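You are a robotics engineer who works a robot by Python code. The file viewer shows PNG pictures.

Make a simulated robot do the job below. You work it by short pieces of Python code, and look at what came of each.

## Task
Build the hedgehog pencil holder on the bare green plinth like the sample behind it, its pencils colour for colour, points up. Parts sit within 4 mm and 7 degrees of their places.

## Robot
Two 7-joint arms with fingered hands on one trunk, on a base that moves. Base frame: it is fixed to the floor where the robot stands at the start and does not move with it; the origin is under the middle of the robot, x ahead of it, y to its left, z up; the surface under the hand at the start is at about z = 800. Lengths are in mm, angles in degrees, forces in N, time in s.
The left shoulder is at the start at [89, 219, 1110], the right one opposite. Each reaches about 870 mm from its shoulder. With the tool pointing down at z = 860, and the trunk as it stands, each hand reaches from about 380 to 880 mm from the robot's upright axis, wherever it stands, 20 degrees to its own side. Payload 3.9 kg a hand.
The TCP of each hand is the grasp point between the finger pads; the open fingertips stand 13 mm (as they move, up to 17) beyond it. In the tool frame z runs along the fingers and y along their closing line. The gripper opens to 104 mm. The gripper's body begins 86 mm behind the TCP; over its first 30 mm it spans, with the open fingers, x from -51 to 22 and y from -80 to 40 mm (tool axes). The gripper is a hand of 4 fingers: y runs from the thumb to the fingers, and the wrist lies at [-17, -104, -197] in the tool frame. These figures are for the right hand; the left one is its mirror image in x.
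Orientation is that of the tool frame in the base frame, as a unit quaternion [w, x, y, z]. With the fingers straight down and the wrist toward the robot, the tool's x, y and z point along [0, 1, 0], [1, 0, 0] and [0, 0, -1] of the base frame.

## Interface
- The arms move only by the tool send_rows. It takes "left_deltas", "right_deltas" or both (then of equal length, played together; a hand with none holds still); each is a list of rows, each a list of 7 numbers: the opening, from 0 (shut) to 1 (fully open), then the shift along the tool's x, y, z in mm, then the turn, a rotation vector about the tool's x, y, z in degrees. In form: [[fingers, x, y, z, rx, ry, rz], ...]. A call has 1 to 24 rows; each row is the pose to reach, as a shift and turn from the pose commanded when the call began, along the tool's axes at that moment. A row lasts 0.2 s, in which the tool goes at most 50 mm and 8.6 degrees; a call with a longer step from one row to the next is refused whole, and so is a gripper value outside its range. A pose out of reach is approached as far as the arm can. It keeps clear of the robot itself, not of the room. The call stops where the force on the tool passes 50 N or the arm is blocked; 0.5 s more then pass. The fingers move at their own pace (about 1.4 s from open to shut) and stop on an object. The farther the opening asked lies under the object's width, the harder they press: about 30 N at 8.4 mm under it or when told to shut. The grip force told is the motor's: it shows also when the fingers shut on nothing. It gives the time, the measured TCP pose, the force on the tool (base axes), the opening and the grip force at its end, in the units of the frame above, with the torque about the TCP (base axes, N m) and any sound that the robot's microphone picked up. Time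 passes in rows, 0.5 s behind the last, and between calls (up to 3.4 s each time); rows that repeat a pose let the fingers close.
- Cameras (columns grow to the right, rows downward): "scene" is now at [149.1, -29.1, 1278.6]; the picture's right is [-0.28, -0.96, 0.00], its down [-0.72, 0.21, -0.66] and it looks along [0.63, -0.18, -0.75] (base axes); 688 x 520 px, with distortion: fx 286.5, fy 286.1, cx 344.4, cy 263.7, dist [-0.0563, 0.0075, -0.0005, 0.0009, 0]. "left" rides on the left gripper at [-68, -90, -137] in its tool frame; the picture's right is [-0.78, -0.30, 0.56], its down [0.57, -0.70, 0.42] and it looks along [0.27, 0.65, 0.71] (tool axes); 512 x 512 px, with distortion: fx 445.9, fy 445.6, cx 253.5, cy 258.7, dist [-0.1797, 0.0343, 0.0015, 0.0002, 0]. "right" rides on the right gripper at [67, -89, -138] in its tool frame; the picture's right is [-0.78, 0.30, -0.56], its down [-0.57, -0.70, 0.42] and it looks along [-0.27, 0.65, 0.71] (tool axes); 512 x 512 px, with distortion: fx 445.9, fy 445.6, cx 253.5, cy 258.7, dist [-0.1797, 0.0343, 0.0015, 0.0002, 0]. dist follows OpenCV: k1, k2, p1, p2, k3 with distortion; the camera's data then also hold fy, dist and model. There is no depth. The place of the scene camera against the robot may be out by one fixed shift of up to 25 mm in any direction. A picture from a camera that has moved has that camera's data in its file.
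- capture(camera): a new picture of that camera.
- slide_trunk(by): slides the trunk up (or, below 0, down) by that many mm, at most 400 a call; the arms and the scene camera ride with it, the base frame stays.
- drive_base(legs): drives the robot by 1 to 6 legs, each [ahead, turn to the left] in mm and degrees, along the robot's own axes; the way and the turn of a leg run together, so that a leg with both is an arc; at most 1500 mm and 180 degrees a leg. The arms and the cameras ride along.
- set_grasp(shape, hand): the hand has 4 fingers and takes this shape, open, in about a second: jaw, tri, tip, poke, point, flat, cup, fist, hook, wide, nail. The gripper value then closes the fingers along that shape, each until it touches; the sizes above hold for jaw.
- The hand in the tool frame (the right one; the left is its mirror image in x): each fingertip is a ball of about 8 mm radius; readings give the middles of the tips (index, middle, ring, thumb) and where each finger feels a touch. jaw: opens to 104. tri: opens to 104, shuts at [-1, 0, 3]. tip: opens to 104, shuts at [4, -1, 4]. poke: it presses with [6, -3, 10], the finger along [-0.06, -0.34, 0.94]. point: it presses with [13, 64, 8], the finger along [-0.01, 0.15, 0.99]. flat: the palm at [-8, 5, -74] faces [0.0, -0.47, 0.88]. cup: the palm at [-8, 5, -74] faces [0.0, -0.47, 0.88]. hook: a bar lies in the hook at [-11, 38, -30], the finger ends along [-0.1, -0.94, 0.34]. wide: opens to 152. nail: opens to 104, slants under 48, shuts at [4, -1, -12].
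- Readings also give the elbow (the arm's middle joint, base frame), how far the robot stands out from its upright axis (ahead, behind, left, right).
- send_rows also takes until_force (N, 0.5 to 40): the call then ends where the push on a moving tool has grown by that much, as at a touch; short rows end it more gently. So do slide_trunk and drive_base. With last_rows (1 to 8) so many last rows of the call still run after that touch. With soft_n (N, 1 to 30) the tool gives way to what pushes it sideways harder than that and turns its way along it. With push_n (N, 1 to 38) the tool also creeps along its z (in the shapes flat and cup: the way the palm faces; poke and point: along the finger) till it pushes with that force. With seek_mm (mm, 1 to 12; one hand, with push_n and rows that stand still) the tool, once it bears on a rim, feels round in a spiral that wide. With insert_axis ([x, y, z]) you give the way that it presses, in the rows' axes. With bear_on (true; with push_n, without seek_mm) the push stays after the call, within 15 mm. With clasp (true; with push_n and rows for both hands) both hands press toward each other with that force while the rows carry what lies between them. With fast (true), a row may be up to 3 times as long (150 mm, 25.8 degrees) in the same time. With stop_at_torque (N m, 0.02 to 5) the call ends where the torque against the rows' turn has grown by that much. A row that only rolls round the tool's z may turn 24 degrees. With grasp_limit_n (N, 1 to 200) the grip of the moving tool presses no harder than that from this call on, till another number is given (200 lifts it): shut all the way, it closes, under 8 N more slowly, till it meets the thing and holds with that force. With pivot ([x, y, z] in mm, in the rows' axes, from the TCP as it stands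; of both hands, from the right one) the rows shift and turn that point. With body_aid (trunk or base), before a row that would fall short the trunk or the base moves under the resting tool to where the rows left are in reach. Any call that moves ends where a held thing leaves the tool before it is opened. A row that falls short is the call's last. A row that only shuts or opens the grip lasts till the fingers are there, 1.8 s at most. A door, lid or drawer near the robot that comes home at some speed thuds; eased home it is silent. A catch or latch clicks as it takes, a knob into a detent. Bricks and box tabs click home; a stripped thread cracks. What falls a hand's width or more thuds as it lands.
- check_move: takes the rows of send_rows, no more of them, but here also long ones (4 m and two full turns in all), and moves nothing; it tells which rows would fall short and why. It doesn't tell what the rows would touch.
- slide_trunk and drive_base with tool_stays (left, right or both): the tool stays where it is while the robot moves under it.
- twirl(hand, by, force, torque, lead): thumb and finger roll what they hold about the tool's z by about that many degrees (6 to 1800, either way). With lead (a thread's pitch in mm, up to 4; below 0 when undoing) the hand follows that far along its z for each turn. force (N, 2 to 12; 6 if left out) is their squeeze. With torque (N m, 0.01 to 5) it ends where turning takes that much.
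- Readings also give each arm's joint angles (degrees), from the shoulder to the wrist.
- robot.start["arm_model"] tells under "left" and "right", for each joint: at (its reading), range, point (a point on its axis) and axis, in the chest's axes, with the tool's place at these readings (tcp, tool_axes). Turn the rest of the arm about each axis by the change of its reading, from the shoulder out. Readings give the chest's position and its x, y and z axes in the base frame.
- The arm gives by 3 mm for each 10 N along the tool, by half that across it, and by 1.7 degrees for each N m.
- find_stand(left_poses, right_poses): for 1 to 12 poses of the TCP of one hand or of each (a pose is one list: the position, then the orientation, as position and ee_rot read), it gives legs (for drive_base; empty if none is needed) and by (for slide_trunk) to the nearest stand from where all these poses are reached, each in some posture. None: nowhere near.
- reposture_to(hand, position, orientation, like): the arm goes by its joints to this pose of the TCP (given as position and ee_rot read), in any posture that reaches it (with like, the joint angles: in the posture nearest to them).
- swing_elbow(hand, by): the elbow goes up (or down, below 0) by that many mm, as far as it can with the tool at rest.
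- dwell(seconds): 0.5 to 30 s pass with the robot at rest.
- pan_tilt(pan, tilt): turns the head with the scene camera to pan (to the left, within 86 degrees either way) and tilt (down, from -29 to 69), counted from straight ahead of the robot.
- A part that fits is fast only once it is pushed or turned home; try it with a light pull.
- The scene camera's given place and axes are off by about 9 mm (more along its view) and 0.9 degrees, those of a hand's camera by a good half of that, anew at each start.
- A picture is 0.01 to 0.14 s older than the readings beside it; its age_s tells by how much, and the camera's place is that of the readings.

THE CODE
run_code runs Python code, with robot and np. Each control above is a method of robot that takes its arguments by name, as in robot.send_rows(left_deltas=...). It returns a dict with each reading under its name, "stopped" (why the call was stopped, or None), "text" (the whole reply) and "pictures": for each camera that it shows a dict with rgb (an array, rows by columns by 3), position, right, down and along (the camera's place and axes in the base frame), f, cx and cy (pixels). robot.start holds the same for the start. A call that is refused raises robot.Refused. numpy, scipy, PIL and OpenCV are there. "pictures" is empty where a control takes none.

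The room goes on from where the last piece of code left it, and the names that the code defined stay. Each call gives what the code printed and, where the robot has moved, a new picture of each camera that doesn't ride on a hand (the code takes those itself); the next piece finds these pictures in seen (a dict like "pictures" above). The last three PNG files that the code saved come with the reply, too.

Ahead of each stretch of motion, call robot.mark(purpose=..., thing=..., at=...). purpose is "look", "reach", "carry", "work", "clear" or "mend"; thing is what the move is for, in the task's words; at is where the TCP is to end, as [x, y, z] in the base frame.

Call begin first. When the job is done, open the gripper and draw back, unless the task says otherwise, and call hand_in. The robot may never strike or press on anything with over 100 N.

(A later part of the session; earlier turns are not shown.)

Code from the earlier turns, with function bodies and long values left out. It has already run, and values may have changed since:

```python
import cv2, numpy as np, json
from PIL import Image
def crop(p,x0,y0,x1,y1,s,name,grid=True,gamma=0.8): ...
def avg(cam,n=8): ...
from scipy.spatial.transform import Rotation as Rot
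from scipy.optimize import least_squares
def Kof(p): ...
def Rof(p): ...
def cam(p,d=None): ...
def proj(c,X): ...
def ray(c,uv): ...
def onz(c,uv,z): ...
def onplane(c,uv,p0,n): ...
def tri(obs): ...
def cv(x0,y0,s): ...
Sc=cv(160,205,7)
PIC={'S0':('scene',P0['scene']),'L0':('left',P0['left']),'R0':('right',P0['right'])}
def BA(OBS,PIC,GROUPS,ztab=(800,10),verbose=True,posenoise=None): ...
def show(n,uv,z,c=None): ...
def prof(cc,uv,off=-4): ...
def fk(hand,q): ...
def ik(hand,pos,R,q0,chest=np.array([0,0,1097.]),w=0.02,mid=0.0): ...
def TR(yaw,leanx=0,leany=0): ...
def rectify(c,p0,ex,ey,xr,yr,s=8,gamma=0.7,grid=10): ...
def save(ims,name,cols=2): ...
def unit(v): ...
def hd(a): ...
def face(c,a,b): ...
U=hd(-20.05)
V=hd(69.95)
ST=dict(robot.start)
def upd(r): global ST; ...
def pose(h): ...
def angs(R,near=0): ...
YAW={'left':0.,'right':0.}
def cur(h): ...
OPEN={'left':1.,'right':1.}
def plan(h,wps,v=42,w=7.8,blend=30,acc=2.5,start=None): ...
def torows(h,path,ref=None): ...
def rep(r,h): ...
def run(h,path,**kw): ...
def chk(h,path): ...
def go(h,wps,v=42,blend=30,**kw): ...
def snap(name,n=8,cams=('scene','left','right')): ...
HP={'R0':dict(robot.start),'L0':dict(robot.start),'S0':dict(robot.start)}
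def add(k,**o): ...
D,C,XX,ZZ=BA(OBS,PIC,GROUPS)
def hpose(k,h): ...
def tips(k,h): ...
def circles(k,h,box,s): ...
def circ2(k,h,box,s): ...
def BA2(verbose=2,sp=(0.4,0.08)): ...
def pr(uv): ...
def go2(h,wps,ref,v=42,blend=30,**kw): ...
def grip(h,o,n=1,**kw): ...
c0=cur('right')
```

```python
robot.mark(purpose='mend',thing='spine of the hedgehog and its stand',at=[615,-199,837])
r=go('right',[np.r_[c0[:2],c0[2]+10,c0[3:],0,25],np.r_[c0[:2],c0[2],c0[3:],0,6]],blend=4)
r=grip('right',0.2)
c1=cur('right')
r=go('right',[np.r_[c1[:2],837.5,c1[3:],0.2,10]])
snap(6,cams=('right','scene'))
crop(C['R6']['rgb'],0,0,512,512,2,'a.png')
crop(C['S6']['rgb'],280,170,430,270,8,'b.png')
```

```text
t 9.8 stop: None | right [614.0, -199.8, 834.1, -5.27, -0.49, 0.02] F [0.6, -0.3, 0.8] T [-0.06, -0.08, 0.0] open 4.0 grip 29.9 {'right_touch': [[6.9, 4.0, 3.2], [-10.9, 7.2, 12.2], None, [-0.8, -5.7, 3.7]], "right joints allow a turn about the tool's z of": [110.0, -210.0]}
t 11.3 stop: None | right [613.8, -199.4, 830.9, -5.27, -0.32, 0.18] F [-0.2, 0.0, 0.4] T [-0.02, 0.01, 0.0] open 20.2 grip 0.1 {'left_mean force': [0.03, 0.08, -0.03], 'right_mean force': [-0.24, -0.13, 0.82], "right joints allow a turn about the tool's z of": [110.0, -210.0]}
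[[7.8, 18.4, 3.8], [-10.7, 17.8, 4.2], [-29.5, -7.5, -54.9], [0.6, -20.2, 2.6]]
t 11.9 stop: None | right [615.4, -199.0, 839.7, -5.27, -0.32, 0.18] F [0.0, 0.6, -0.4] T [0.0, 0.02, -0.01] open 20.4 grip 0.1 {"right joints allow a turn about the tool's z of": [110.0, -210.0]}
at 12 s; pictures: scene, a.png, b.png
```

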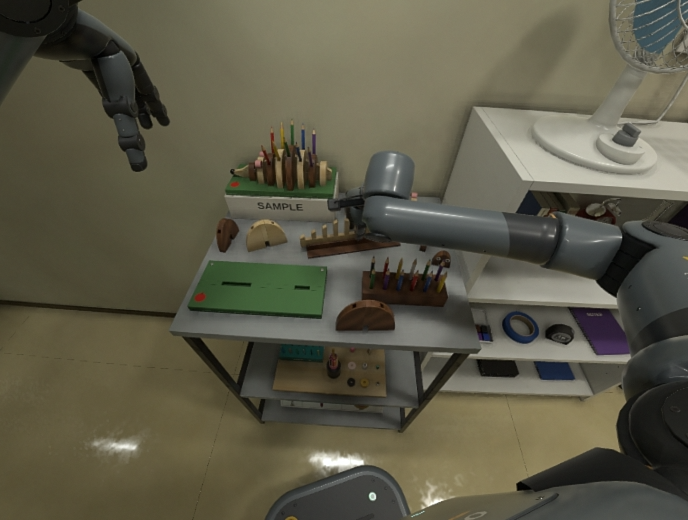

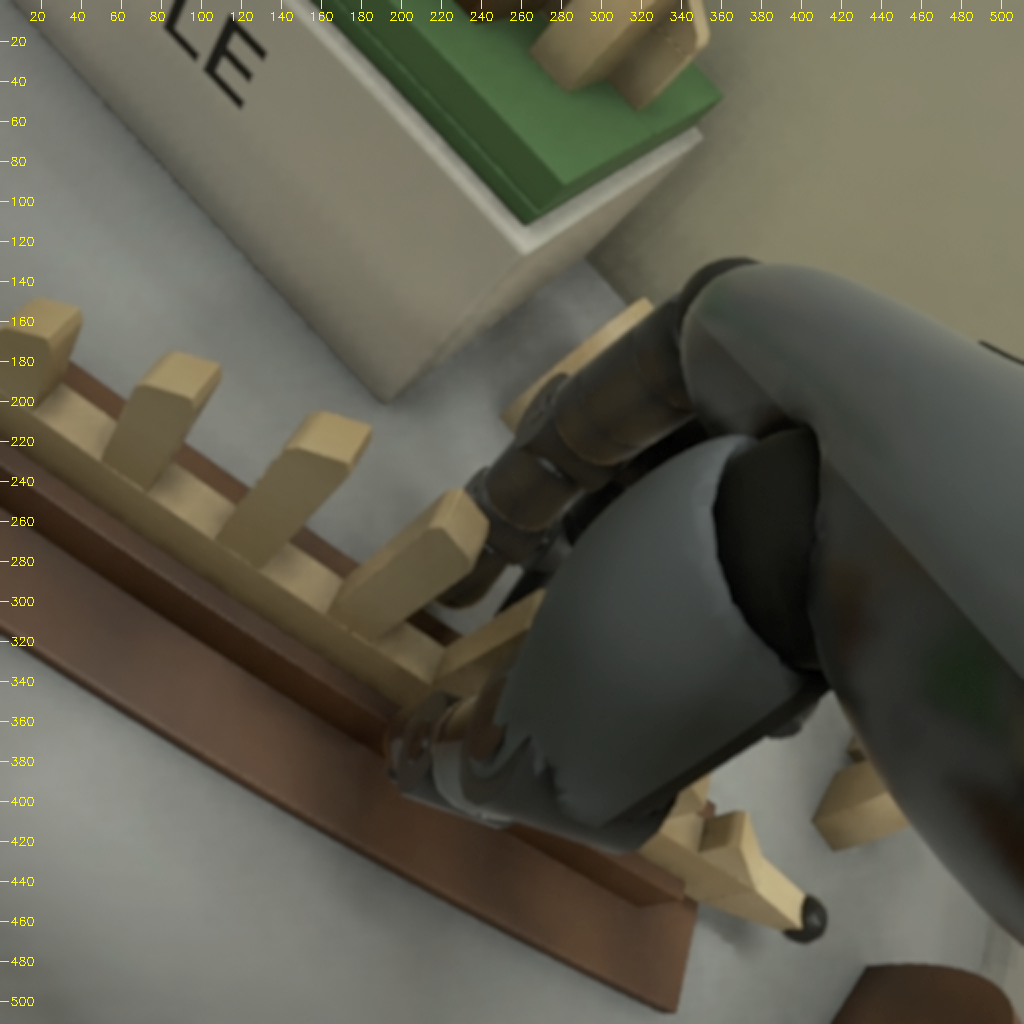

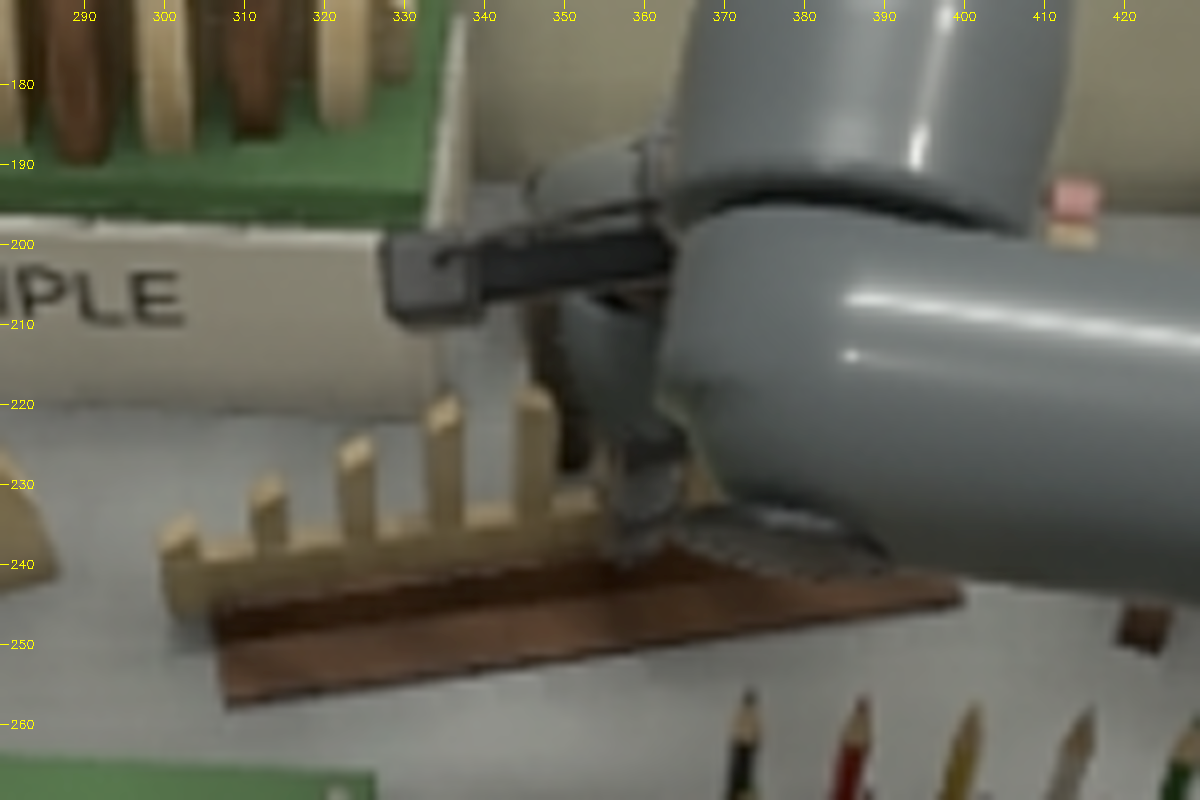

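```python
from scipy.ndimage import map_coordinates, gaussian_filter1d
from matplotlib.path import Path as MPath
```

```text
Traceback (most recent call last):
  File "code24", line 3, in <module>
    from matplotlib.path import Path as MPath
ModuleNotFoundError: No module named 'matplotlib'
at 12 s; pictures: none, as the robot has not moved
```

```python
from scipy.ndimage import map_coordinates, gaussian_filter1d
def inpoly(P,Q):
    x=Q[:,0,None];y=Q[:,1,None];a=P[None];b=np.roll(P,-1,0)[None]
    c=((a[...,1]>y)!=(b[...,1]>y))&(x<(b[...,0]-a[...,0])*(y-a[...,1])/(b[...,1]-a[...,1]+1e-12)+a[...,0])
    return c.sum(1)%2==1
class Prism:
    "profile (x,z), extruded along y from y0 to y1; skip: indices of profile edges not to be fitted"
    def __init__(s,prof,y0,y1,skip=(),step=1.5):
        P=np.array(prof,float); s.P=P; s.y0=y0; s.y1=y1; s.skip=set(skip); s.step=step
        Q=np.roll(P,-1,0); s.sg=np.sign(np.sum(P[:,0]*Q[:,1]-Q[:,0]*P[:,1]))
        E=Q-P; s.E=E; s.L=np.linalg.norm(E,axis=1); s.N=s.sg*np.c_[E[:,1],-E[:,0]]/s.L[:,None]
    def samples(s,eye):
        X=[];T=[]; n=len(s.P); fr=np.sum((eye[[0,2]]-s.P)*s.N,1)>0
        for y,vis in ((s.y0,eye[1]<s.y0),(s.y1,eye[1]>s.y1)):
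            for i in range(n):
                if i in s.skip or not(vis or fr[i]): continue
                m=max(1,int(s.L[i]/s.step))
                for t in (np.arange(m)+.5)/m:
                    if s.L[i]>5 and min(t,1-t)*s.L[i]<1: continue
                    p=s.P[i]+t*s.E[i]; X.append([p[0],y,p[1]]); T.append([s.E[i,0]/s.L[i],0,s.E[i,1]/s.L[i]])
        for i in range(n):
            if i in s.skip and (i-1)%n in s.skip: continue
            if (fr[i]!=fr[i-1]) or (fr[i] and s.N[i]@s.N[i-1]<0.5):
                for y in np.arange(s.y0+1.2,s.y1-1.1,s.step): X.append([s.P[i,0],y,s.P[i,1]]); T.append([0,1,0])
        return np.array(X).reshape(-1,3),np.array(T,float).reshape(-1,3)
    def hides(s,X,eye,eps=0.6):
        d=eye-X; Ln=np.linalg.norm(d,axis=1); d=d/Ln[:,None]; O=X+eps*d; hid=np.zeros(len(X),bool)
        for y in (s.y0,s.y1):
            t=(y-O[:,1])/(d[:,1]+1e-12); q=O+t[:,None]*d; hid|=(t>0)&inpoly(s.P,q[:,[0,2]])
        o=O[:,None,[0,2]];dd=d[:,None,[0,2]];w=s.P[None]-o;E=s.E[None]
        den=dd[...,0]*E[...,1]-dd[...,1]*E[...,0]+1e-12
        t=(w[...,0]*E[...,1]-w[...,1]*E[...,0])/den; u=(w[...,0]*dd[...,1]-w[...,1]*dd[...,0])/den
        yy=O[:,None,1]+t*d[:,None,1]
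        return hid|((t>0)&(u>=0)&(u<=1)&(yy>s.y0)&(yy<s.y1)).any(1)
def T4(p,R): M=np.eye(4);M[:3,:3]=R;M[:3,3]=p;return M
def Tz(x,y,z,yaw,roll=0,pitch=0): return T4([x,y,z],Rot.from_euler('ZYX',[yaw,pitch,roll],degrees=True).as_matrix())
def Tp(T): y,p,r=Rot.from_matrix(T[:3,:3]).as_euler('ZYX',degrees=True); return np.round(np.r_[T[:3,3],y,r,p],2).tolist()
def app(T,X): return np.asarray(X,float)@T[:3,:3].T+T[:3,3]
inv=np.linalg.inv
def vis_samples(model,T,c,occ=(),mask=None):
    eye=app(inv(T),c['t']); S=[m.samples(eye) for m in model]; X=np.vstack([a for a,b in S]); Tn=np.vstack([b for a,b in S])
    ok=np.ones(len(X),bool)
    for m in model: ok&=~m.hides(X,eye)
    W=app(T,X)
    for mo,To in occ:
        Ti=inv(To)
        for m in mo: ok&=~m.hides(app(Ti,W),app(Ti,c['t']))
    Y=(W-c['t'])@c['R']; ok&=(Y[:,2]>20)&(np.hypot(Y[:,0],Y[:,1])<1.6*Y[:,2])
    uv=proj(c,W); H,Wd=c['rgb'].shape[:2]; ok&=(uv[:,0]>4)&(uv[:,0]<Wd-5)&(uv[:,1]>4)&(uv[:,1]<H-5)
    if mask is not None:
        ii=np.clip(uv.round().astype(int),0,[Wd-1,H-1]); ok&=~mask[ii[:,1],ii[:,0]]
    return X[ok],Tn[ok]
def edges(c,uv,tn,rad,thr=2.5):
    if 'f32' not in c: c['f32']=(255*(c['rgb']/255.)**1.3).astype(np.float32); c['g32']=c['rgb'].astype(np.float32)
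    nr=np.c_[-tn[:,1],tn[:,0]]; ds=np.arange(-rad-2,rad+2.01,0.25)
    P=uv[:,None,None]+ds[None,:,None,None]*nr[:,None,None]+np.array([-1,0,1.])[None,None,:,None]*tn[:,None,None]
    pr=cv2.remap(c['g32'],P[...,0].reshape(len(uv),-1).astype(np.float32),P[...,1].reshape(len(uv),-1).astype(np.float32),cv2.INTER_CUBIC).reshape(len(uv),len(ds),3,3).mean(2)
    g=np.linalg.norm(gaussian_filter1d(pr,2.4,axis=1,order=1),axis=2)*4
    pk=np.zeros_like(g,bool); pk[:,1:-1]=(g[:,1:-1]>=g[:,:-2])&(g[:,1:-1]>g[:,2:]); pk&=(abs(ds)<=rad)&(g>thr)
    sc=np.where(pk,np.sqrt(np.minimum(g,25))*np.exp(-0.5*(ds/(0.6*rad))**2),0); j=sc.argmax(1).clip(1,len(ds)-2); i=np.arange(len(uv))
    a,b,cc=g[i,j-1],g[i,j],g[i,j+1]; off=ds[j]+0.25*np.clip(0.5*(a-cc)/(a-2*b+cc-1e-9),-1,1)
    return uv+off[:,None]*nr,nr,np.where(sc.max(1)>0,np.minimum(b/8,1)**0.5,0)
def fit(model,T,views,sig=(5,5,5,5,5,5),rads=(8,5,3,2,2),occ=(),pts=(),verbose=True,T0=None):
    "views: list of (cam,mask); sig: prior on x,y,z shift and turns about x,y,z in the model's axes"
    T0=T.copy() if T0 is None else T0; sig=np.array(sig,float)
    def TT(v): return T0@T4(v[:3],Rot.from_rotvec(np.radians(v[3:])).as_matrix())
    M=inv(T0)@T; v=np.r_[M[:3,3],np.degrees(Rot.from_matrix(M[:3,:3]).as_rotvec())]
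    for rad in rads:
        Ms=[]
        for c,mask in views:
            T=TT(v); X,Tn=vis_samples(model,T,c,occ,mask)
            if len(X)==0: continue
            uv=proj(c,app(T,X)); tn=proj(c,app(T,X+0.3*Tn))-uv; ln=np.linalg.norm(tn,axis=1); tn/=ln[:,None]
            rr=rad if c['K'][0,0]>300 else max(1.2,rad/3)
            q,nr,w=edges(c,uv,tn,rr); w=w*np.sqrt(np.minimum(1,ln/0.3*1.5/3)); k=w>0; Ms.append((c,X[k],q[k],nr[k],w[k]))
        def f(v):
            T=TT(v); r=[np.sum((proj(c,app(T,X))-q)*nr,1)*w/0.6 for c,X,q,nr,w in Ms]
            return np.concatenate(r+[(proj(c,app(T,X))[0]-uv)/0.3 for c,X,uv in pts])
        def g(v):
            r=f(v); k=max(0.8,rad/3); return np.r_[np.sign(r)*k*np.sqrt(np.log1p((r/k)**2)),v/sig*2]
        s=least_squares(g,v,x_scale='jac',max_nfev=20); v=s.x
    T=TT(v); r=f(v)
    if verbose: print('fit',Tp(T),'n',[len(m[1]) for m in Ms],'med px %.2f'%(np.median(abs(r))*0.6),'sd',np.round(2*np.sqrt(np.diag(inv(s.jac.T@s.jac))),2).tolist())
    fit.Ms=Ms
    return T
def draw(c,items,box=None,s=2,name=None,mask=None,gamma=0.7,pts=()):
    box=box or (0,0,c['rgb'].shape[1],c['rgb'].shape[0]); im=crop(c['rgb'],*box,s,'tmp0.jpg',gamma=gamma)
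    cols=[(0,255,0),(255,0,255),(0,255,255),(255,128,0),(255,255,0)]
    for k,(m,T) in enumerate(items):
        X,_=vis_samples(m,T,c,[it for j,it in enumerate(items) if j!=k],mask)
        if len(X):
            for u in (proj(c,app(T,X))-box[:2]+0.5)*s: cv2.circle(im,(int(u[0]),int(u[1])),1,cols[k%5],-1)
    for X in pts:
        u=(proj(c,X)[0]-box[:2]+0.5)*s; cv2.drawMarker(im,(int(u[0]),int(u[1])),(255,0,0),cv2.MARKER_CROSS,9,1)
    if name: Image.fromarray(im).save(name)
    return im
def polymask(polys,shape=(512,512)):
    m=np.zeros(shape,np.uint8)
    for p in polys: cv2.fillPoly(m,[np.array(p,np.int32)],1)
    return m>0
HM=polymask([[(512,160),(440,140),(375,122),(335,135),(318,160),(275,182),(252,210),(228,238),(212,275),(212,310),(215,340),(186,360),(188,402),(240,422),(320,437),(345,408),(395,378),(425,372),(460,425),(512,480)]])
# spine: x toward the nose, 0 at the middle of tooth 6; z=0 at the bottom of the gaps
def spine_prof(tabs=True):
    tops=[(5.5,10.5),(15.3,20.4),(24.8,30),(34.2,39.8),(42,39.5),(35.5,33),(28.5,26),(21.3,18.6)]
    P=[(-130,-19.5)]
    for i,(h0,h1) in enumerate(tops):
        x=-130+25*i
        P+=([(x,0),(x,h0-2.5),(x+1.1,h0)] if i else [(x,h0-0.5)])+[(x+8.9,h1),(x+10,h1-2.5),(x+10,0)]
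    P+=[(70,0),(70,9.5),(71.1,12),(92,-1.3),(115,-6),(115,-10),(93,-19.5)]
    return P
SPINE=[Prism(spine_prof(),-4.5,4.5,skip=(len(spine_prof())-1,len(spine_prof())-3))]
Tsp=Tz(612,-199.5,832.3,-95.5)
Tsp=fit(SPINE,Tsp,[(C['R6'],HM)],sig=(5,5,.1,.3,.1,3))
T3=fit(SPINE,Tz(615,-199.5,832.3,-95.5),[(C['R3'],HM)],sig=(5,5,.1,.3,.1,3))
def toolT(k,h='right'): return T4(*hpose(k,h))
print('in tool now',Tp(inv(toolT('R6'))@Tsp),'before',Tp(inv(toolT('R3'))@T3))
draw(C['R6'],[(SPINE,Tsp)],(0,120,440,490),3,'a.png',HM);
```

```text
fit [612.0, -199.5, 832.3, -95.5, -0.0, 0.0] n [157] med px 0.94 sd [0.12, 0.26, 0.1, 0.29, 0.09, 0.24]
fit [615.0, -199.5, 832.3, -95.5, -0.0, 0.0] n [364] med px 0.71 sd [0.06, 0.12, 0.09, 0.28, 0.08, 0.1]
in tool now [-0.83, -3.38, 7.38, -179.77, 179.68, 0.18] before [0.05, -0.51, -0.0, -179.85, 179.68, 0.18]
at 12 s; pictures: a.png
```

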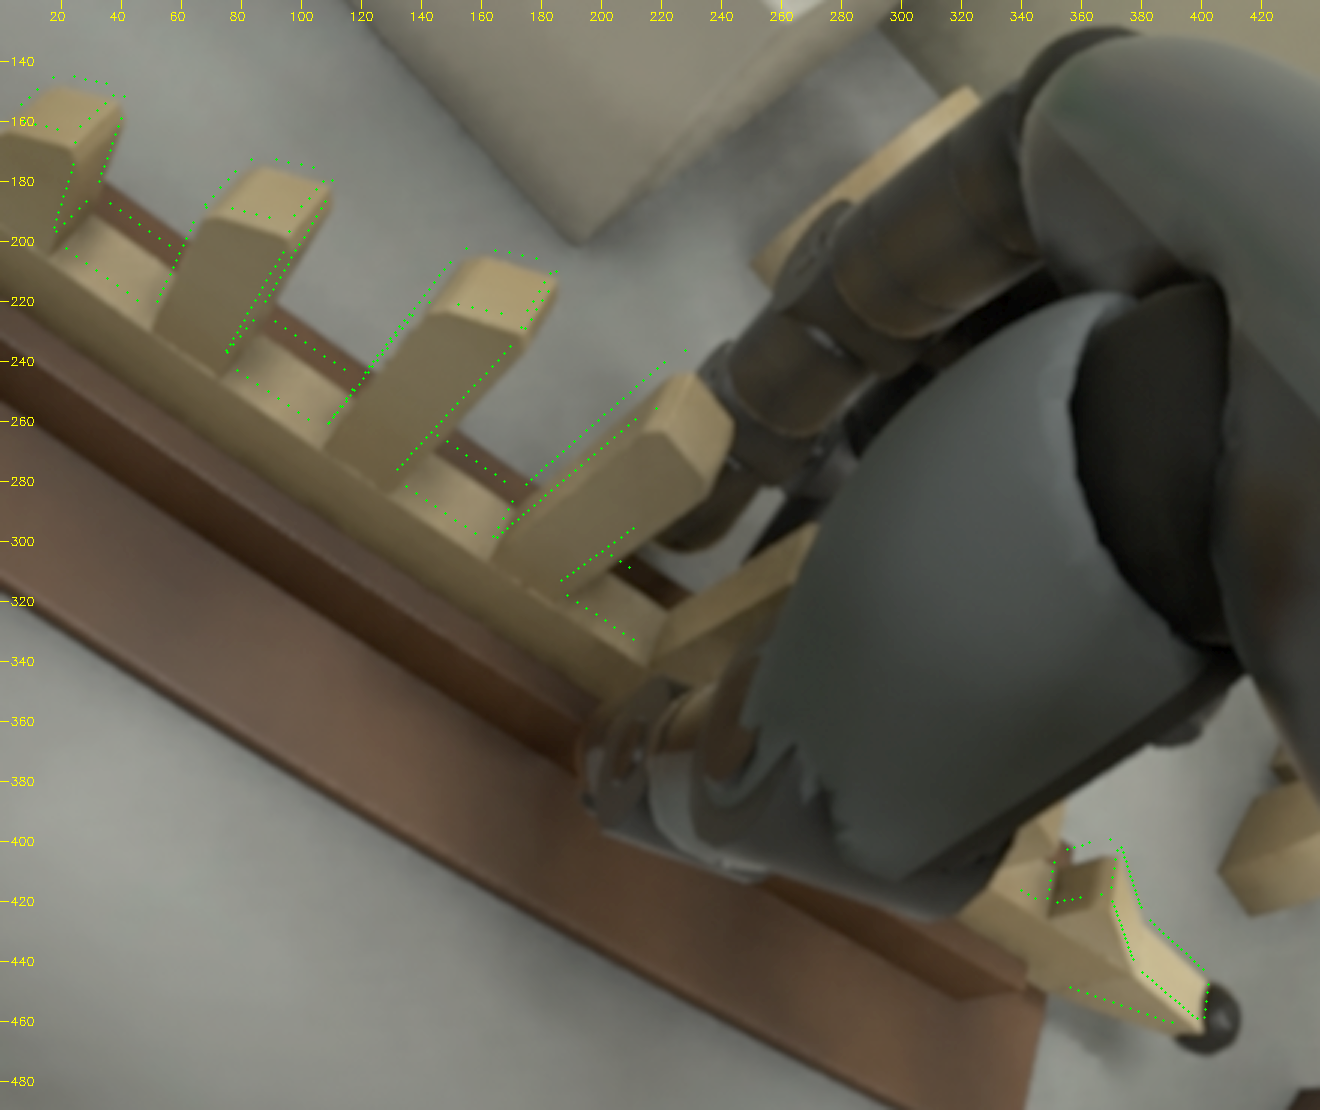

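```python
def gn(f,v,pri,k=1.0,it=8):
    "robust Gauss-Newton; f: data residuals, pri: prior residuals"
    for _ in range(it):
        r=f(v); p=pri(v); I=np.eye(len(v))*1e-3
        J=np.array([(f(v+e)-r)/1e-3 for e in I]).T; Jp=np.array([(pri(v+e)-p)/1e-3 for e in I]).T
        w=1/(1+(r/k)**2); H=J.T@(J*w[:,None])+Jp.T@Jp; d=-np.linalg.solve(H,J.T@(w*r)+Jp.T@p); v=v+d
        if np.abs(d).max()<2e-3: break
    return v,H
def matches(model,T,views,occ,rad):
    Ms=[]
    for c,mask in views:
        X,Tn=vis_samples(model,T,c,occ,mask)
        if len(X)==0: continue
        uv=proj(c,app(T,X)); tn=proj(c,app(T,X+0.3*Tn))-uv; ln=np.linalg.norm(tn,axis=1); tn/=ln[:,None]
        rr=rad if c['K'][0,0]>300 else max(1.2,rad/3)
        q,nr,w=edges(c,uv,tn,rr); w=w*np.sqrt(np.minimum(1,ln/0.3*1.5/3)); k=w>0
        if k.any(): Ms.append((c,X[k],q[k],nr[k],w[k]))
    return Ms
def dT(v): return T4(v[:3],Rot.from_rotvec(np.radians(v[3:])).as_matrix())
def Tv(M): return np.r_[M[:3,3],np.degrees(Rot.from_matrix(M[:3,:3]).as_rotvec())]
def fit(model,T,views,sig=(5,5,5,5,5,5),rads=(10,8,5,3,2,2),occ=(),pts=(),verbose=True,T0=None):
    T0=T.copy() if T0 is None else T0; sig=np.array(sig,float); v=Tv(inv(T0)@T)
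    for rad in rads:
        Ms=matches(model,T0@dT(v),views,occ,rad)
        def f(v):
            T=T0@dT(v); return np.concatenate([np.sum((proj(c,app(T,X))-q)*nr,1)*w/0.6 for c,X,q,nr,w in Ms])
        def pri(v):
            T=T0@dT(v); return np.concatenate([v/sig*2]+[(proj(c,app(T,X))[0]-uv)/0.3 for c,X,uv in pts])
        v,H=gn(f,v,pri,max(0.8,rad/1.5 if rad>3 else 0.9))
    T=T0@dT(v); r=f(v); fit.Ms=Ms; fit.med=np.median(abs(r))*0.6; fit.score=np.sum(np.concatenate([m[4] for m in Ms])*np.exp(-r**2/2))
    if verbose: print('fit',Tp(T),'n',[len(m[1]) for m in Ms],'med px %.2f'%fit.med,'sd',np.round(2*np.sqrt(np.diag(inv(H))),2).tolist())
    return T
Tsp=fit(SPINE,Tz(610,-199.5,832.3,-95.5),[(C['R6'],HM)],sig=(5,5,.1,.3,.1,3))
T3=fit(SPINE,Tz(615,-199.5,832.3,-95.5),[(C['R3'],HM)],sig=(5,5,.1,.3,.1,3))
for k in ['R1','R2']: fit(SPINE,T3,[(C[k],HM)],sig=(5,5,.1,.3,.1,3))
print('in tool now',Tp(inv(toolT('R6'))@Tsp),'before',Tp(inv(toolT('R3'))@T3))
T5=fit(SPINE,toolT('R5')@inv(toolT('R3'))@T3@dT([0,0,0,-4,0,0]),[(C['R5'],HM)],sig=(5,5,5,6,3,3)); print('held',Tp(inv(toolT('R5'))@T5))
draw(C['R6'],[(SPINE,Tsp)],(0,120,440,490),3,'a.png',HM);
```

```text
fit [609.52, -200.28, 832.22, -95.28, -0.13, 0.02] n [387] med px 0.33 sd [0.05, 0.08, 0.09, 0.25, 0.07, 0.07]
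fit [614.88, -199.33, 832.17, -95.69, -0.15, 0.04] n [368] med px 0.50 sd [0.05, 0.09, 0.09, 0.27, 0.07, 0.07]
fit [614.28, -199.69, 832.18, -95.79, -0.43, 0.08] n [435] med px 0.29 sd [0.07, 0.1, 0.1, 0.24, 0.09, 0.07]
fit [614.15, -199.7, 832.16, -95.76, -0.11, -0.02] n [382] med px 0.41 sd [0.05, 0.08, 0.08, 0.25, 0.07, 0.06]
in tool now [-1.84, -5.78, 7.44, -179.99, 179.55, 0.16] before [0.21, -0.65, 0.12, -179.66, 179.53, 0.14]
fit [614.0, -199.98, 881.12, -94.87, -10.3, 0.06] n [399] med px 0.51 sd [0.04, 0.13, 0.15, 0.43, 0.09, 0.1]
held [-0.8, -1.35, 2.87, 179.6, 169.38, -0.05]
at 12 s; pictures: a.png
```

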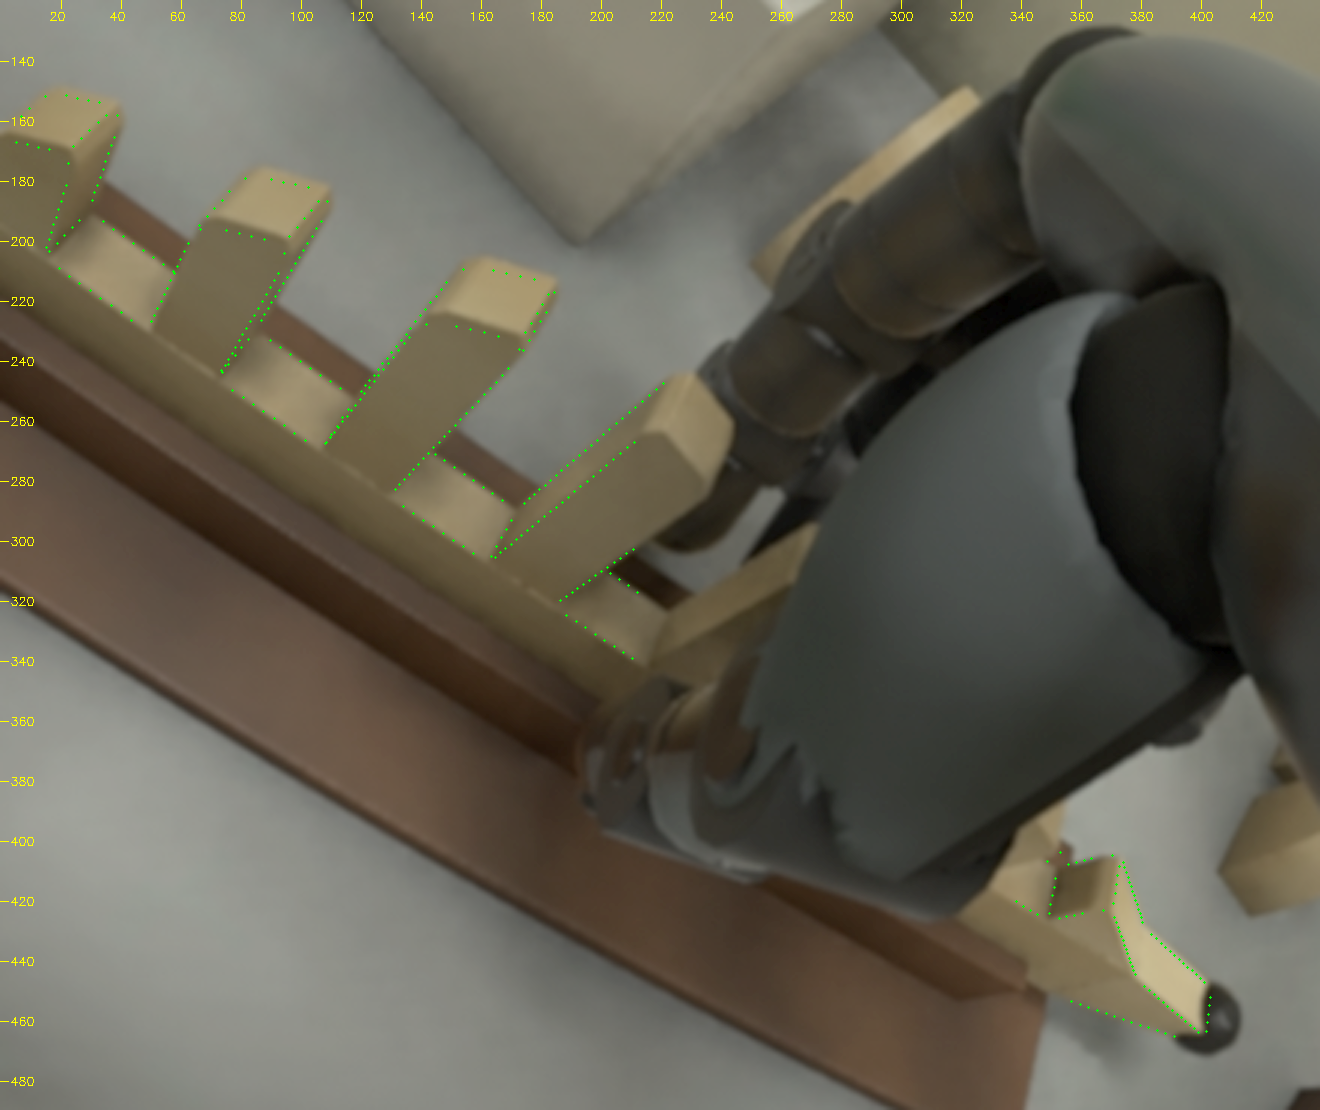

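```python
CMD={'right':np.array([614.5,-199.9,839.3,-5.4,-0.2,0.1]),'left':np.array([549.3,109.4,1124,0,0,0.])}
LOG=[]
def run(h,path,quiet=False,**kw):
    path=np.array(path,float); n=int(np.ceil(len(path)/24))
    for ch in np.array_split(path,n):
        r=upd(robot.send_rows(**{h+'_deltas':torows(h,ch,CMD[h])},**kw)); OPEN[h]=ch[-1][6]
        if r['stopped'] or kw.get('push_n') or kw.get('soft_n'):
            YAW[h]=ch[-1][3] if abs(ch[-1][3]-CMD[h][3])<120 else YAW[h]; CMD[h]=cur(h)
        else: CMD[h]=ch[-1][:6].copy(); YAW[h]=ch[-1][3]
        rep(r,h)
        if r['stopped']: break
    LOG.append((h,CMD[h].copy(),cur(h))); print('   err',np.round(cur(h)-CMD[h],2).tolist())
    return r
def mkpath(h,wps,v=42,blend=30): return plan(h,wps,v=v,blend=blend,start=CMD[h])
def go(h,wps,v=42,blend=30,tail=(),**kw):
    p=mkpath(h,wps,v,blend)
    for o in tail: p=np.vstack([p,np.r_[p[-1][:6],o]])
    return run(h,p,**kw)
def chk(h,path):
    idx=np.unique(np.linspace(0,len(path)-1,min(24,len(path))).round().astype(int))
    print(len(path),'rows:',robot.check_move(**{h+'_deltas':torows(h,path[idx],CMD[h])})['text'].rsplit('\n',1)[0])
def rep(r,h):
    ex={k:v for k,v in r.items() if k not in robot.start and k!='text' and 'joints allow' not in k and not(k.endswith('mean force') and not k.startswith(h))}
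    print('t',r.get('t'),'stop:',r['stopped'],'|',h,np.round(cur(h),2).tolist(),'F',r[h+'_wrist_force'],'T',r[h+'_wrist_torque'],'open',r[h+'_opening'],'grip',r[h+'_gripper_force'],ex)
r=go('right',[[609.8,-200.8,837.2,-5.3,-5,0,0.2]],v=8,tail=(0.2,0))
print(ST['right_fingertips'])
snap(7,cams=('right',))
T7=fit(SPINE,Tsp,[(C['R7'],HM)],sig=(5,5,3,6,3,3)); print('held',Tp(inv(toolT('R7'))@T7))
draw(C['R7'],[(SPINE,T7)],None,2,'a.png',HM);
```

```text
t 14.2 stop: None | right [609.8, -197.8, 837.4, -5.51, -5.02, 0.08] F [0.6, -0.2, 0.6] T [0.0, -0.02, 0.05] open 3.8 grip 29.5 {'right_mean force': [0.18, 0.08, 0.15], 'right_touch': [[8.0, 5.6, 3.5], [-10.7, 6.2, 2.8], None, [-1.0, -2.9, 2.7]]}
   err [0.0, 3.0, 0.2, -0.21, -0.02, 0.08]
[[7.8, 10.4, 2.8], [-11.6, 11.3, 4.6], [-30.2, -7.3, -59.4], [-1.7, -7.3, 1.9]]
fit [610.35, -200.44, 832.16, -95.63, -2.54, 0.07] n [399] med px 0.42 sd [0.04, 0.13, 0.14, 0.42, 0.09, 0.1]
held [-2.59, 0.34, 5.28, -179.88, 172.43, 0.02]
at 14 s; pictures: scene, a.png
```

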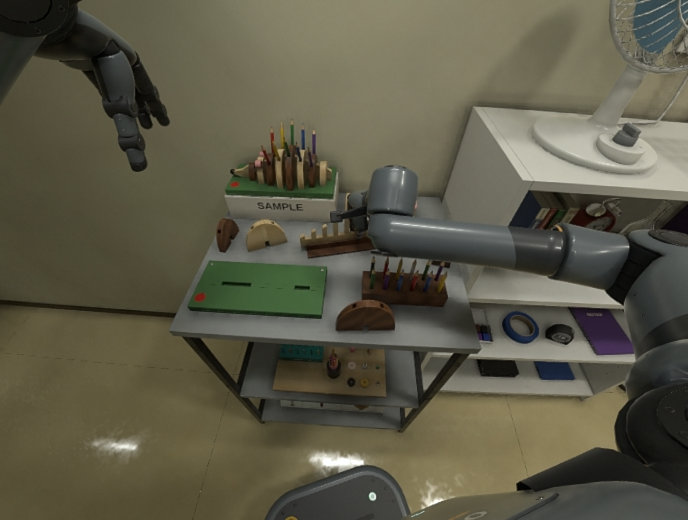

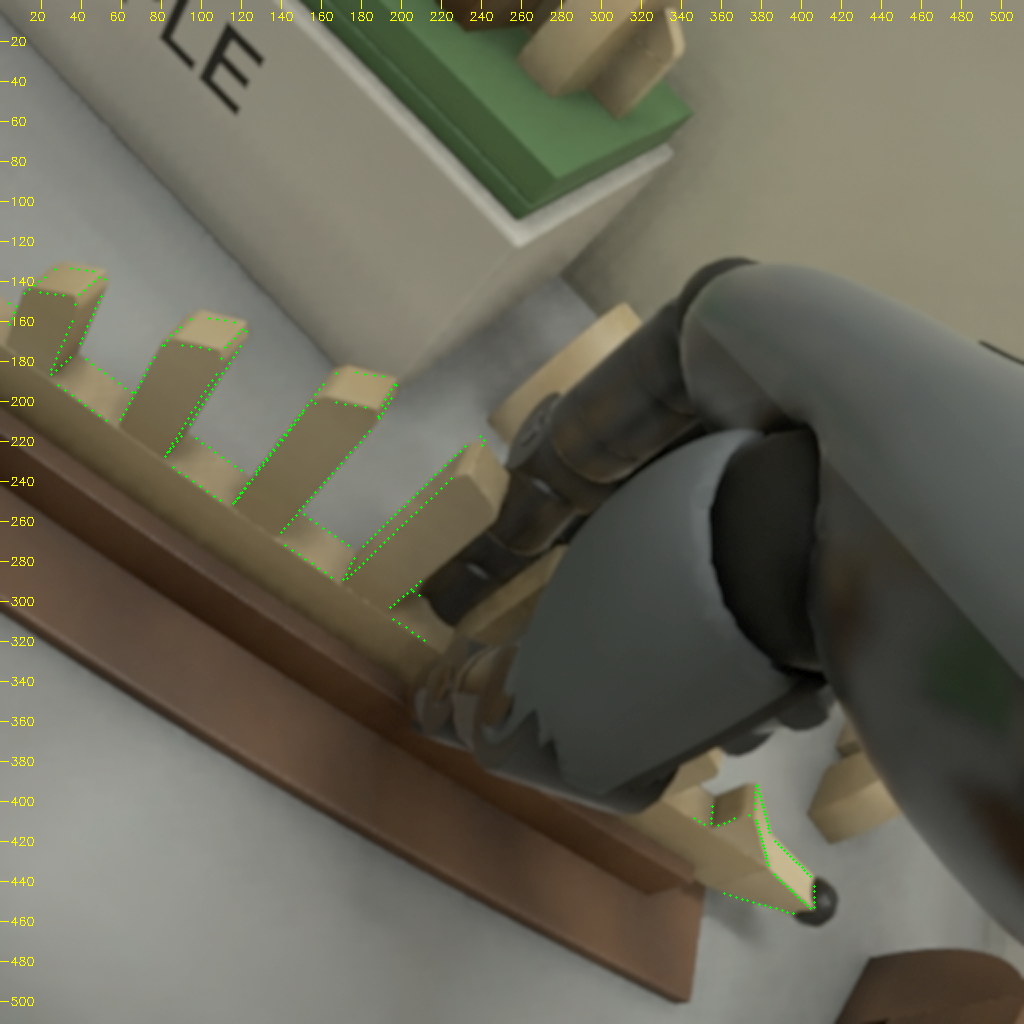

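```python
robot.mark(purpose='carry',thing='spine of the hedgehog',at=[540,35,838])
c0=CMD['right'].copy()
r=go('right',[np.r_[c0[:2],c0[2]+16,c0[3:],0,8],np.r_[c0[:2],c0[2]+32,c0[3:],0,16]],blend=5)
print(ST['right_fingertips'])
snap(8,cams=('right','scene'))
T8=fit(SPINE,toolT('R8')@inv(toolT('R7'))@T7,[(C['R8'],HM)],sig=(5,5,3,6,3,3)); print('held',Tp(inv(toolT('R8'))@T8))
draw(C['R8'],[(SPINE,T8)],None,2,'a.png',HM);
crop(C['S8']['rgb'],280,170,430,270,8,'b.png');
```

```text
t 15.4 stop: None | right [608.9, -200.6, 869.9, -5.44, -5.11, -0.0] F [-0.3, -0.6, -0.4] T [-0.03, -0.02, 0.03] open 3.8 grip 30.0 {'right_touch': [[8.0, 6.3, 3.3], [-10.7, 4.6, 2.9], None, [-0.3, -4.1, 3.5]]}
   err [-0.9, 0.2, 0.7, -0.14, -0.11, -0.0]
[[7.8, 10.4, 2.8], [-10.2, 10.7, 3.5], [-29.1, -4.8, -64.0], [-1.4, -9.6, 2.1]]
fit [611.79, -201.84, 864.81, -96.15, -2.59, -0.08] n [392] med px 0.47 sd [0.04, 0.14, 0.14, 0.42, 0.09, 0.1]
held [-0.96, 2.53, 5.33, -179.3, 172.3, 0.14]
at 15 s; pictures: scene, a.png, b.png
```

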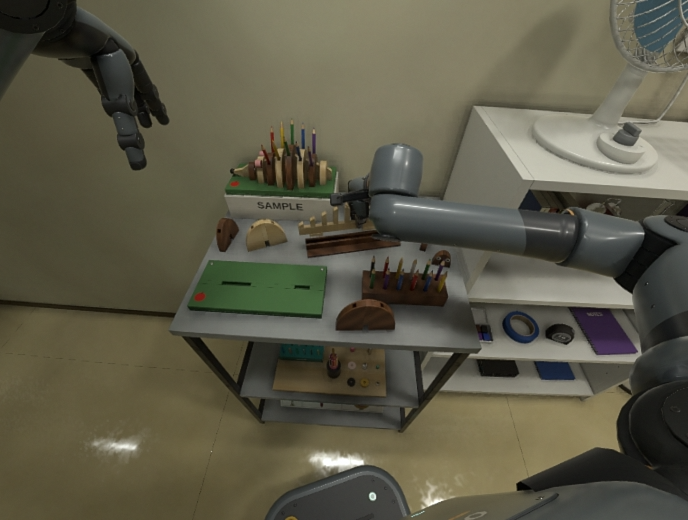

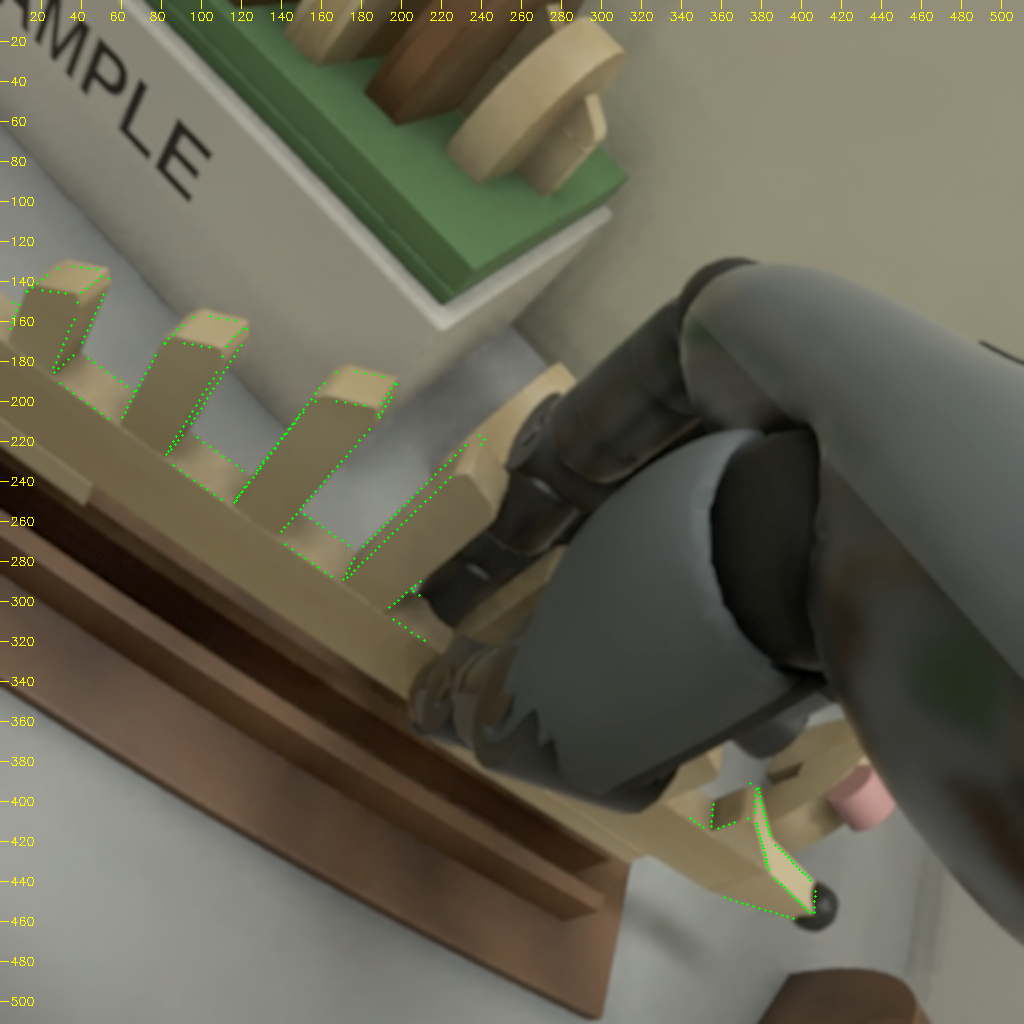

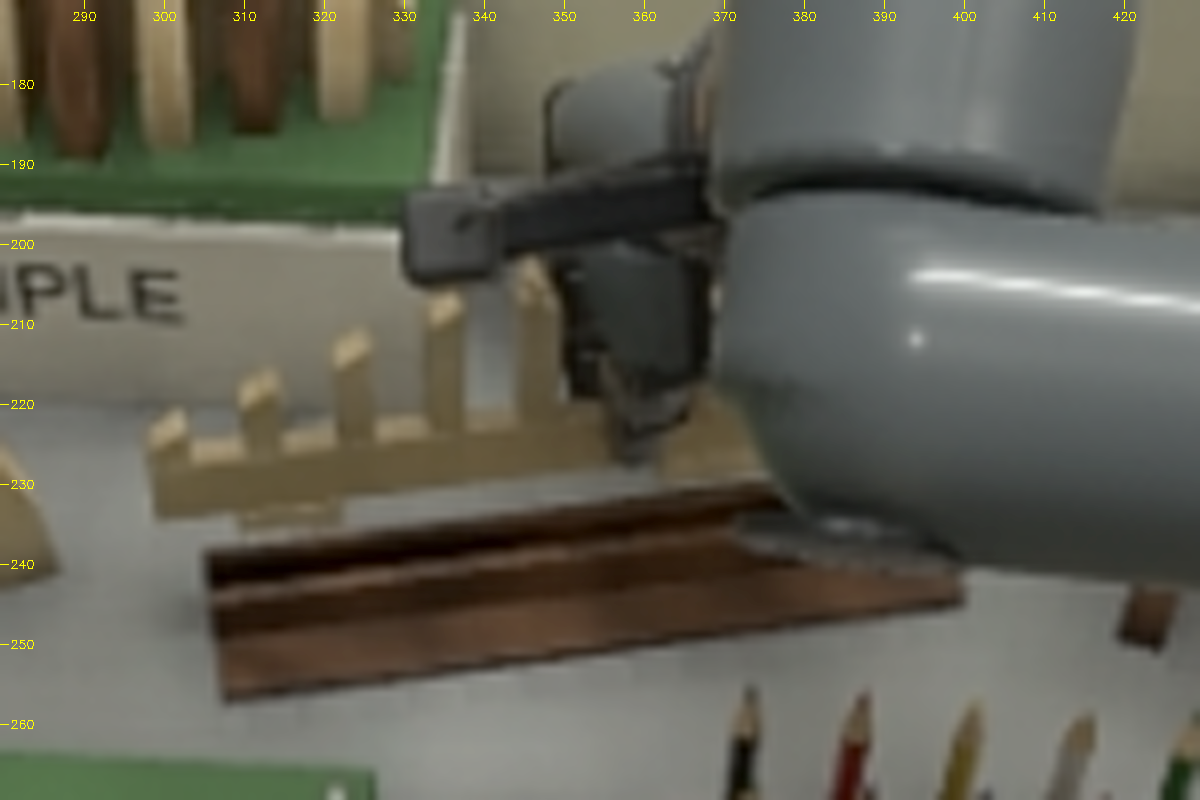

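```python
def camT(p): return T4(p['position'],Rof(p))
for k in ['R0','R1','R2','R3','R4','R5','R6','R7','R8']:
    M=inv(toolT(k))@camT(PIC[k][1]); print(k,np.round(M[:3,3],2).tolist(),np.round(np.degrees(Rot.from_matrix(M[:3,:3]).as_rotvec()),2).tolist())
for i in range(3):
    r=robot.capture(camera='right'); p=r['pictures']['right']; print(p['position'],p['along'].tolist(),r['taken'],r['text'])
for k,T in (('R7',T7),('R8',T8)): print(Tp(inv(T4(C[k]['t'],C[k]['R']))@T))
```

```text
R0 [69.13, -90.6, -137.0] [-35.97, 47.1, 139.61]
R1 [67.75, -91.08, -138.12] [-35.86, 47.06, 139.8]
R2 [68.37, -88.59, -138.27] [-36.11, 46.9, 139.83]
R3 [68.17, -89.76, -136.89] [-36.12, 47.03, 139.64]
R4 [67.35, -90.81, -138.35] [-36.01, 47.06, 139.71]
R5 [67.4, -89.9, -135.59] [-35.97, 46.94, 139.87]
R6 [66.94, -90.34, -136.99] [-36.22, 46.82, 139.85]
R7 [65.02, -90.01, -136.22] [-36.1, 47.0, 139.84]
R8 [66.48, -87.54, -136.35] [-36.02, 46.96, 139.89]
[ 516.3 -125.   997.9] [0.6803, -0.3313, -0.6537]  taken
[ 516.3 -125.   997.9] [0.6803, -0.3313, -0.6537]  taken
[ 516.3 -125.   997.9] [0.6803, -0.3313, -0.6537]  taken
[-7.3, 26.73, 178.72, 36.66, 130.19, -15.94]
[-7.39, 26.83, 178.64, 36.98, 130.01, -15.42]
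at 15 s; pictures: none, as the robot has not moved
```

```python
def meanT(Ms): return T4(np.mean([M[:3,3] for M in Ms],0),Rot.from_matrix([M[:3,:3] for M in Ms]).mean().as_matrix())
def rawT(k,h): q=HP[k][h+'_ee_rot']; return T4(HP[k][h+'_position'],Rot.from_quat([q[1],q[2],q[3],q[0]]).as_matrix())
MOUNT={'right':meanT([inv(rawT(k,'right'))@camT(PIC[k][1]) for k in PIC if k[0]=='R'])}
MOUNT['left']=meanT([inv(rawT(k,'left'))@camT(PIC[k][1]) for k in PIC if k[0]=='L'])
print(MOUNT['right'][:3,3],MOUNT['left'][:3,3],[ (inv(rawT(k,'left'))@camT(PIC[k][1]))[:3,3] for k in PIC if k[0]=='L'])
MOUNT['left'][:3,3]=MOUNT['right'][:3,3]*[-1,1,1]
def toolT(k,h=None):
    h=h or PIC[k][0]
    kk=h[0].upper()+k[1:]
    return camT(PIC[kk][1])@inv(MOUNT[h]) if kk in PIC else rawT(k,h)
def hpose(k,h): T=toolT(k,h); return T[:3,3],T[:3,:3]
def vec(T,near=0): return np.r_[T[:3,3],angs(T[:3,:3],near)]
def nowT(h): return camT(robot.capture(camera=h)['pictures'][h])@inv(MOUNT[h])
def cur(h): v=vec(nowT(h),YAW[h]); YAW[h]=v[3]; return v
for k in ['R0','R1','R2','R3','R4','R5','R6','R7','R8']: print(k,np.round(vec(toolT(k)),2).tolist())
print(CMD['right'])
HELD=inv(toolT('R8'))@T8; print(Tp(HELD))
def sp(k,T,uv): return app(inv(T),onplane(C[k],uv,app(T,[0,-4.5,0]),T[:3,1]))
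s8=cv(280,170,8)
for uv in [(155,520),(238,512),(240,532),(343,525),(343,503),(660,462),(660,482)]: print('S',sp('S8',T8,s8(*uv)))
crop(C['R8']['rgb'],0,190,110,290,8,'a.png');crop(C['R8']['rgb'],230,370,430,480,6,'b.png');
# plinth in the present fit
zp=ZZ['plinth']; S=C['S0']
Q={n:onz(S,Sc(*uv),zp) for n,uv in [('FL',(342,386)),('FR',(1168,431)),('NR',(1132,767)),('NL',(192,707)),('AFL',(437,535)),('AFR',(638,544)),('ANL',(430,558)),('ANR',(636,566)),('BFL',(945,562)),('BFR',(1049,567)),('BNL',(942,586)),('BNR',(1047,591))]}
pc=np.mean([Q[k] for k in ['FL','FR','NR','NL']],0); print(pc,np.degrees(np.arctan2(*(Q['FL']+Q['NL']-Q['FR']-Q['NR'])[[1,0]])))
for k in Q: print(k,round((Q[k]-pc)@V,1),round((Q[k]-pc)@U,1))
```

```text
[  67.4  -89.8 -137.1] [ -68.9  -91.8 -137.5] [array([ -69. ,  -91.8, -137.5]), array([ -69.1,  -91.8, -137.5]), array([ -68.7,  -91.8, -137.6])]
R0 [486.64, -323.39, 1091.24, 0.01, -0.08, 0.16]
R1 [607.44, -166.93, 905.39, -5.78, 0.3, -0.21]
R2 [618.01, -174.34, 838.47, -5.74, -0.93, -0.16]
R3 [615.88, -198.94, 832.3, -5.27, -0.37, 0.09]
R4 [614.14, -199.04, 834.52, -5.36, -0.54, 0.03]
R5 [615.19, -199.19, 882.35, -5.31, -0.27, 0.08]
R6 [614.49, -199.86, 839.61, -5.38, -0.23, 0.06]
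R7 [609.43, -200.29, 836.56, -5.59, -5.05, 0.08]
R8 [611.01, -201.73, 869.25, -5.51, -5.08, 0.06]
[ 609.8 -200.8  869.2   -5.3   -5.     0. ]
[-0.04, 0.4, 4.49, -179.38, 172.33, 0.19]
S [-133.7   -4.5  -20.1]
S [-110.9   -4.5  -20.8]
S [-110.9   -4.5  -28. ]
S [-82.2  -4.5 -29.9]
S [-81.8  -4.5 -22. ]
S [  8.4  -4.5 -20.7]
S [  8.7  -4.5 -28. ]
[532.1  31.7 812.6] 69.76412103597507
FL 130.5 60.0
FR -128.8 58.9
NR -130.4 -59.8
NL 128.8 -59.1
AFL 80.7 4.3
AFR 20.8 5.1
ANL 79.9 -4.1
ANR 19.2 -2.8
BFL -69.5 4.8
BFR -99.6 5.0
BNL -70.1 -3.8
BNR -100.2 -3.6
at 15 s; pictures: a.png, b.png
```

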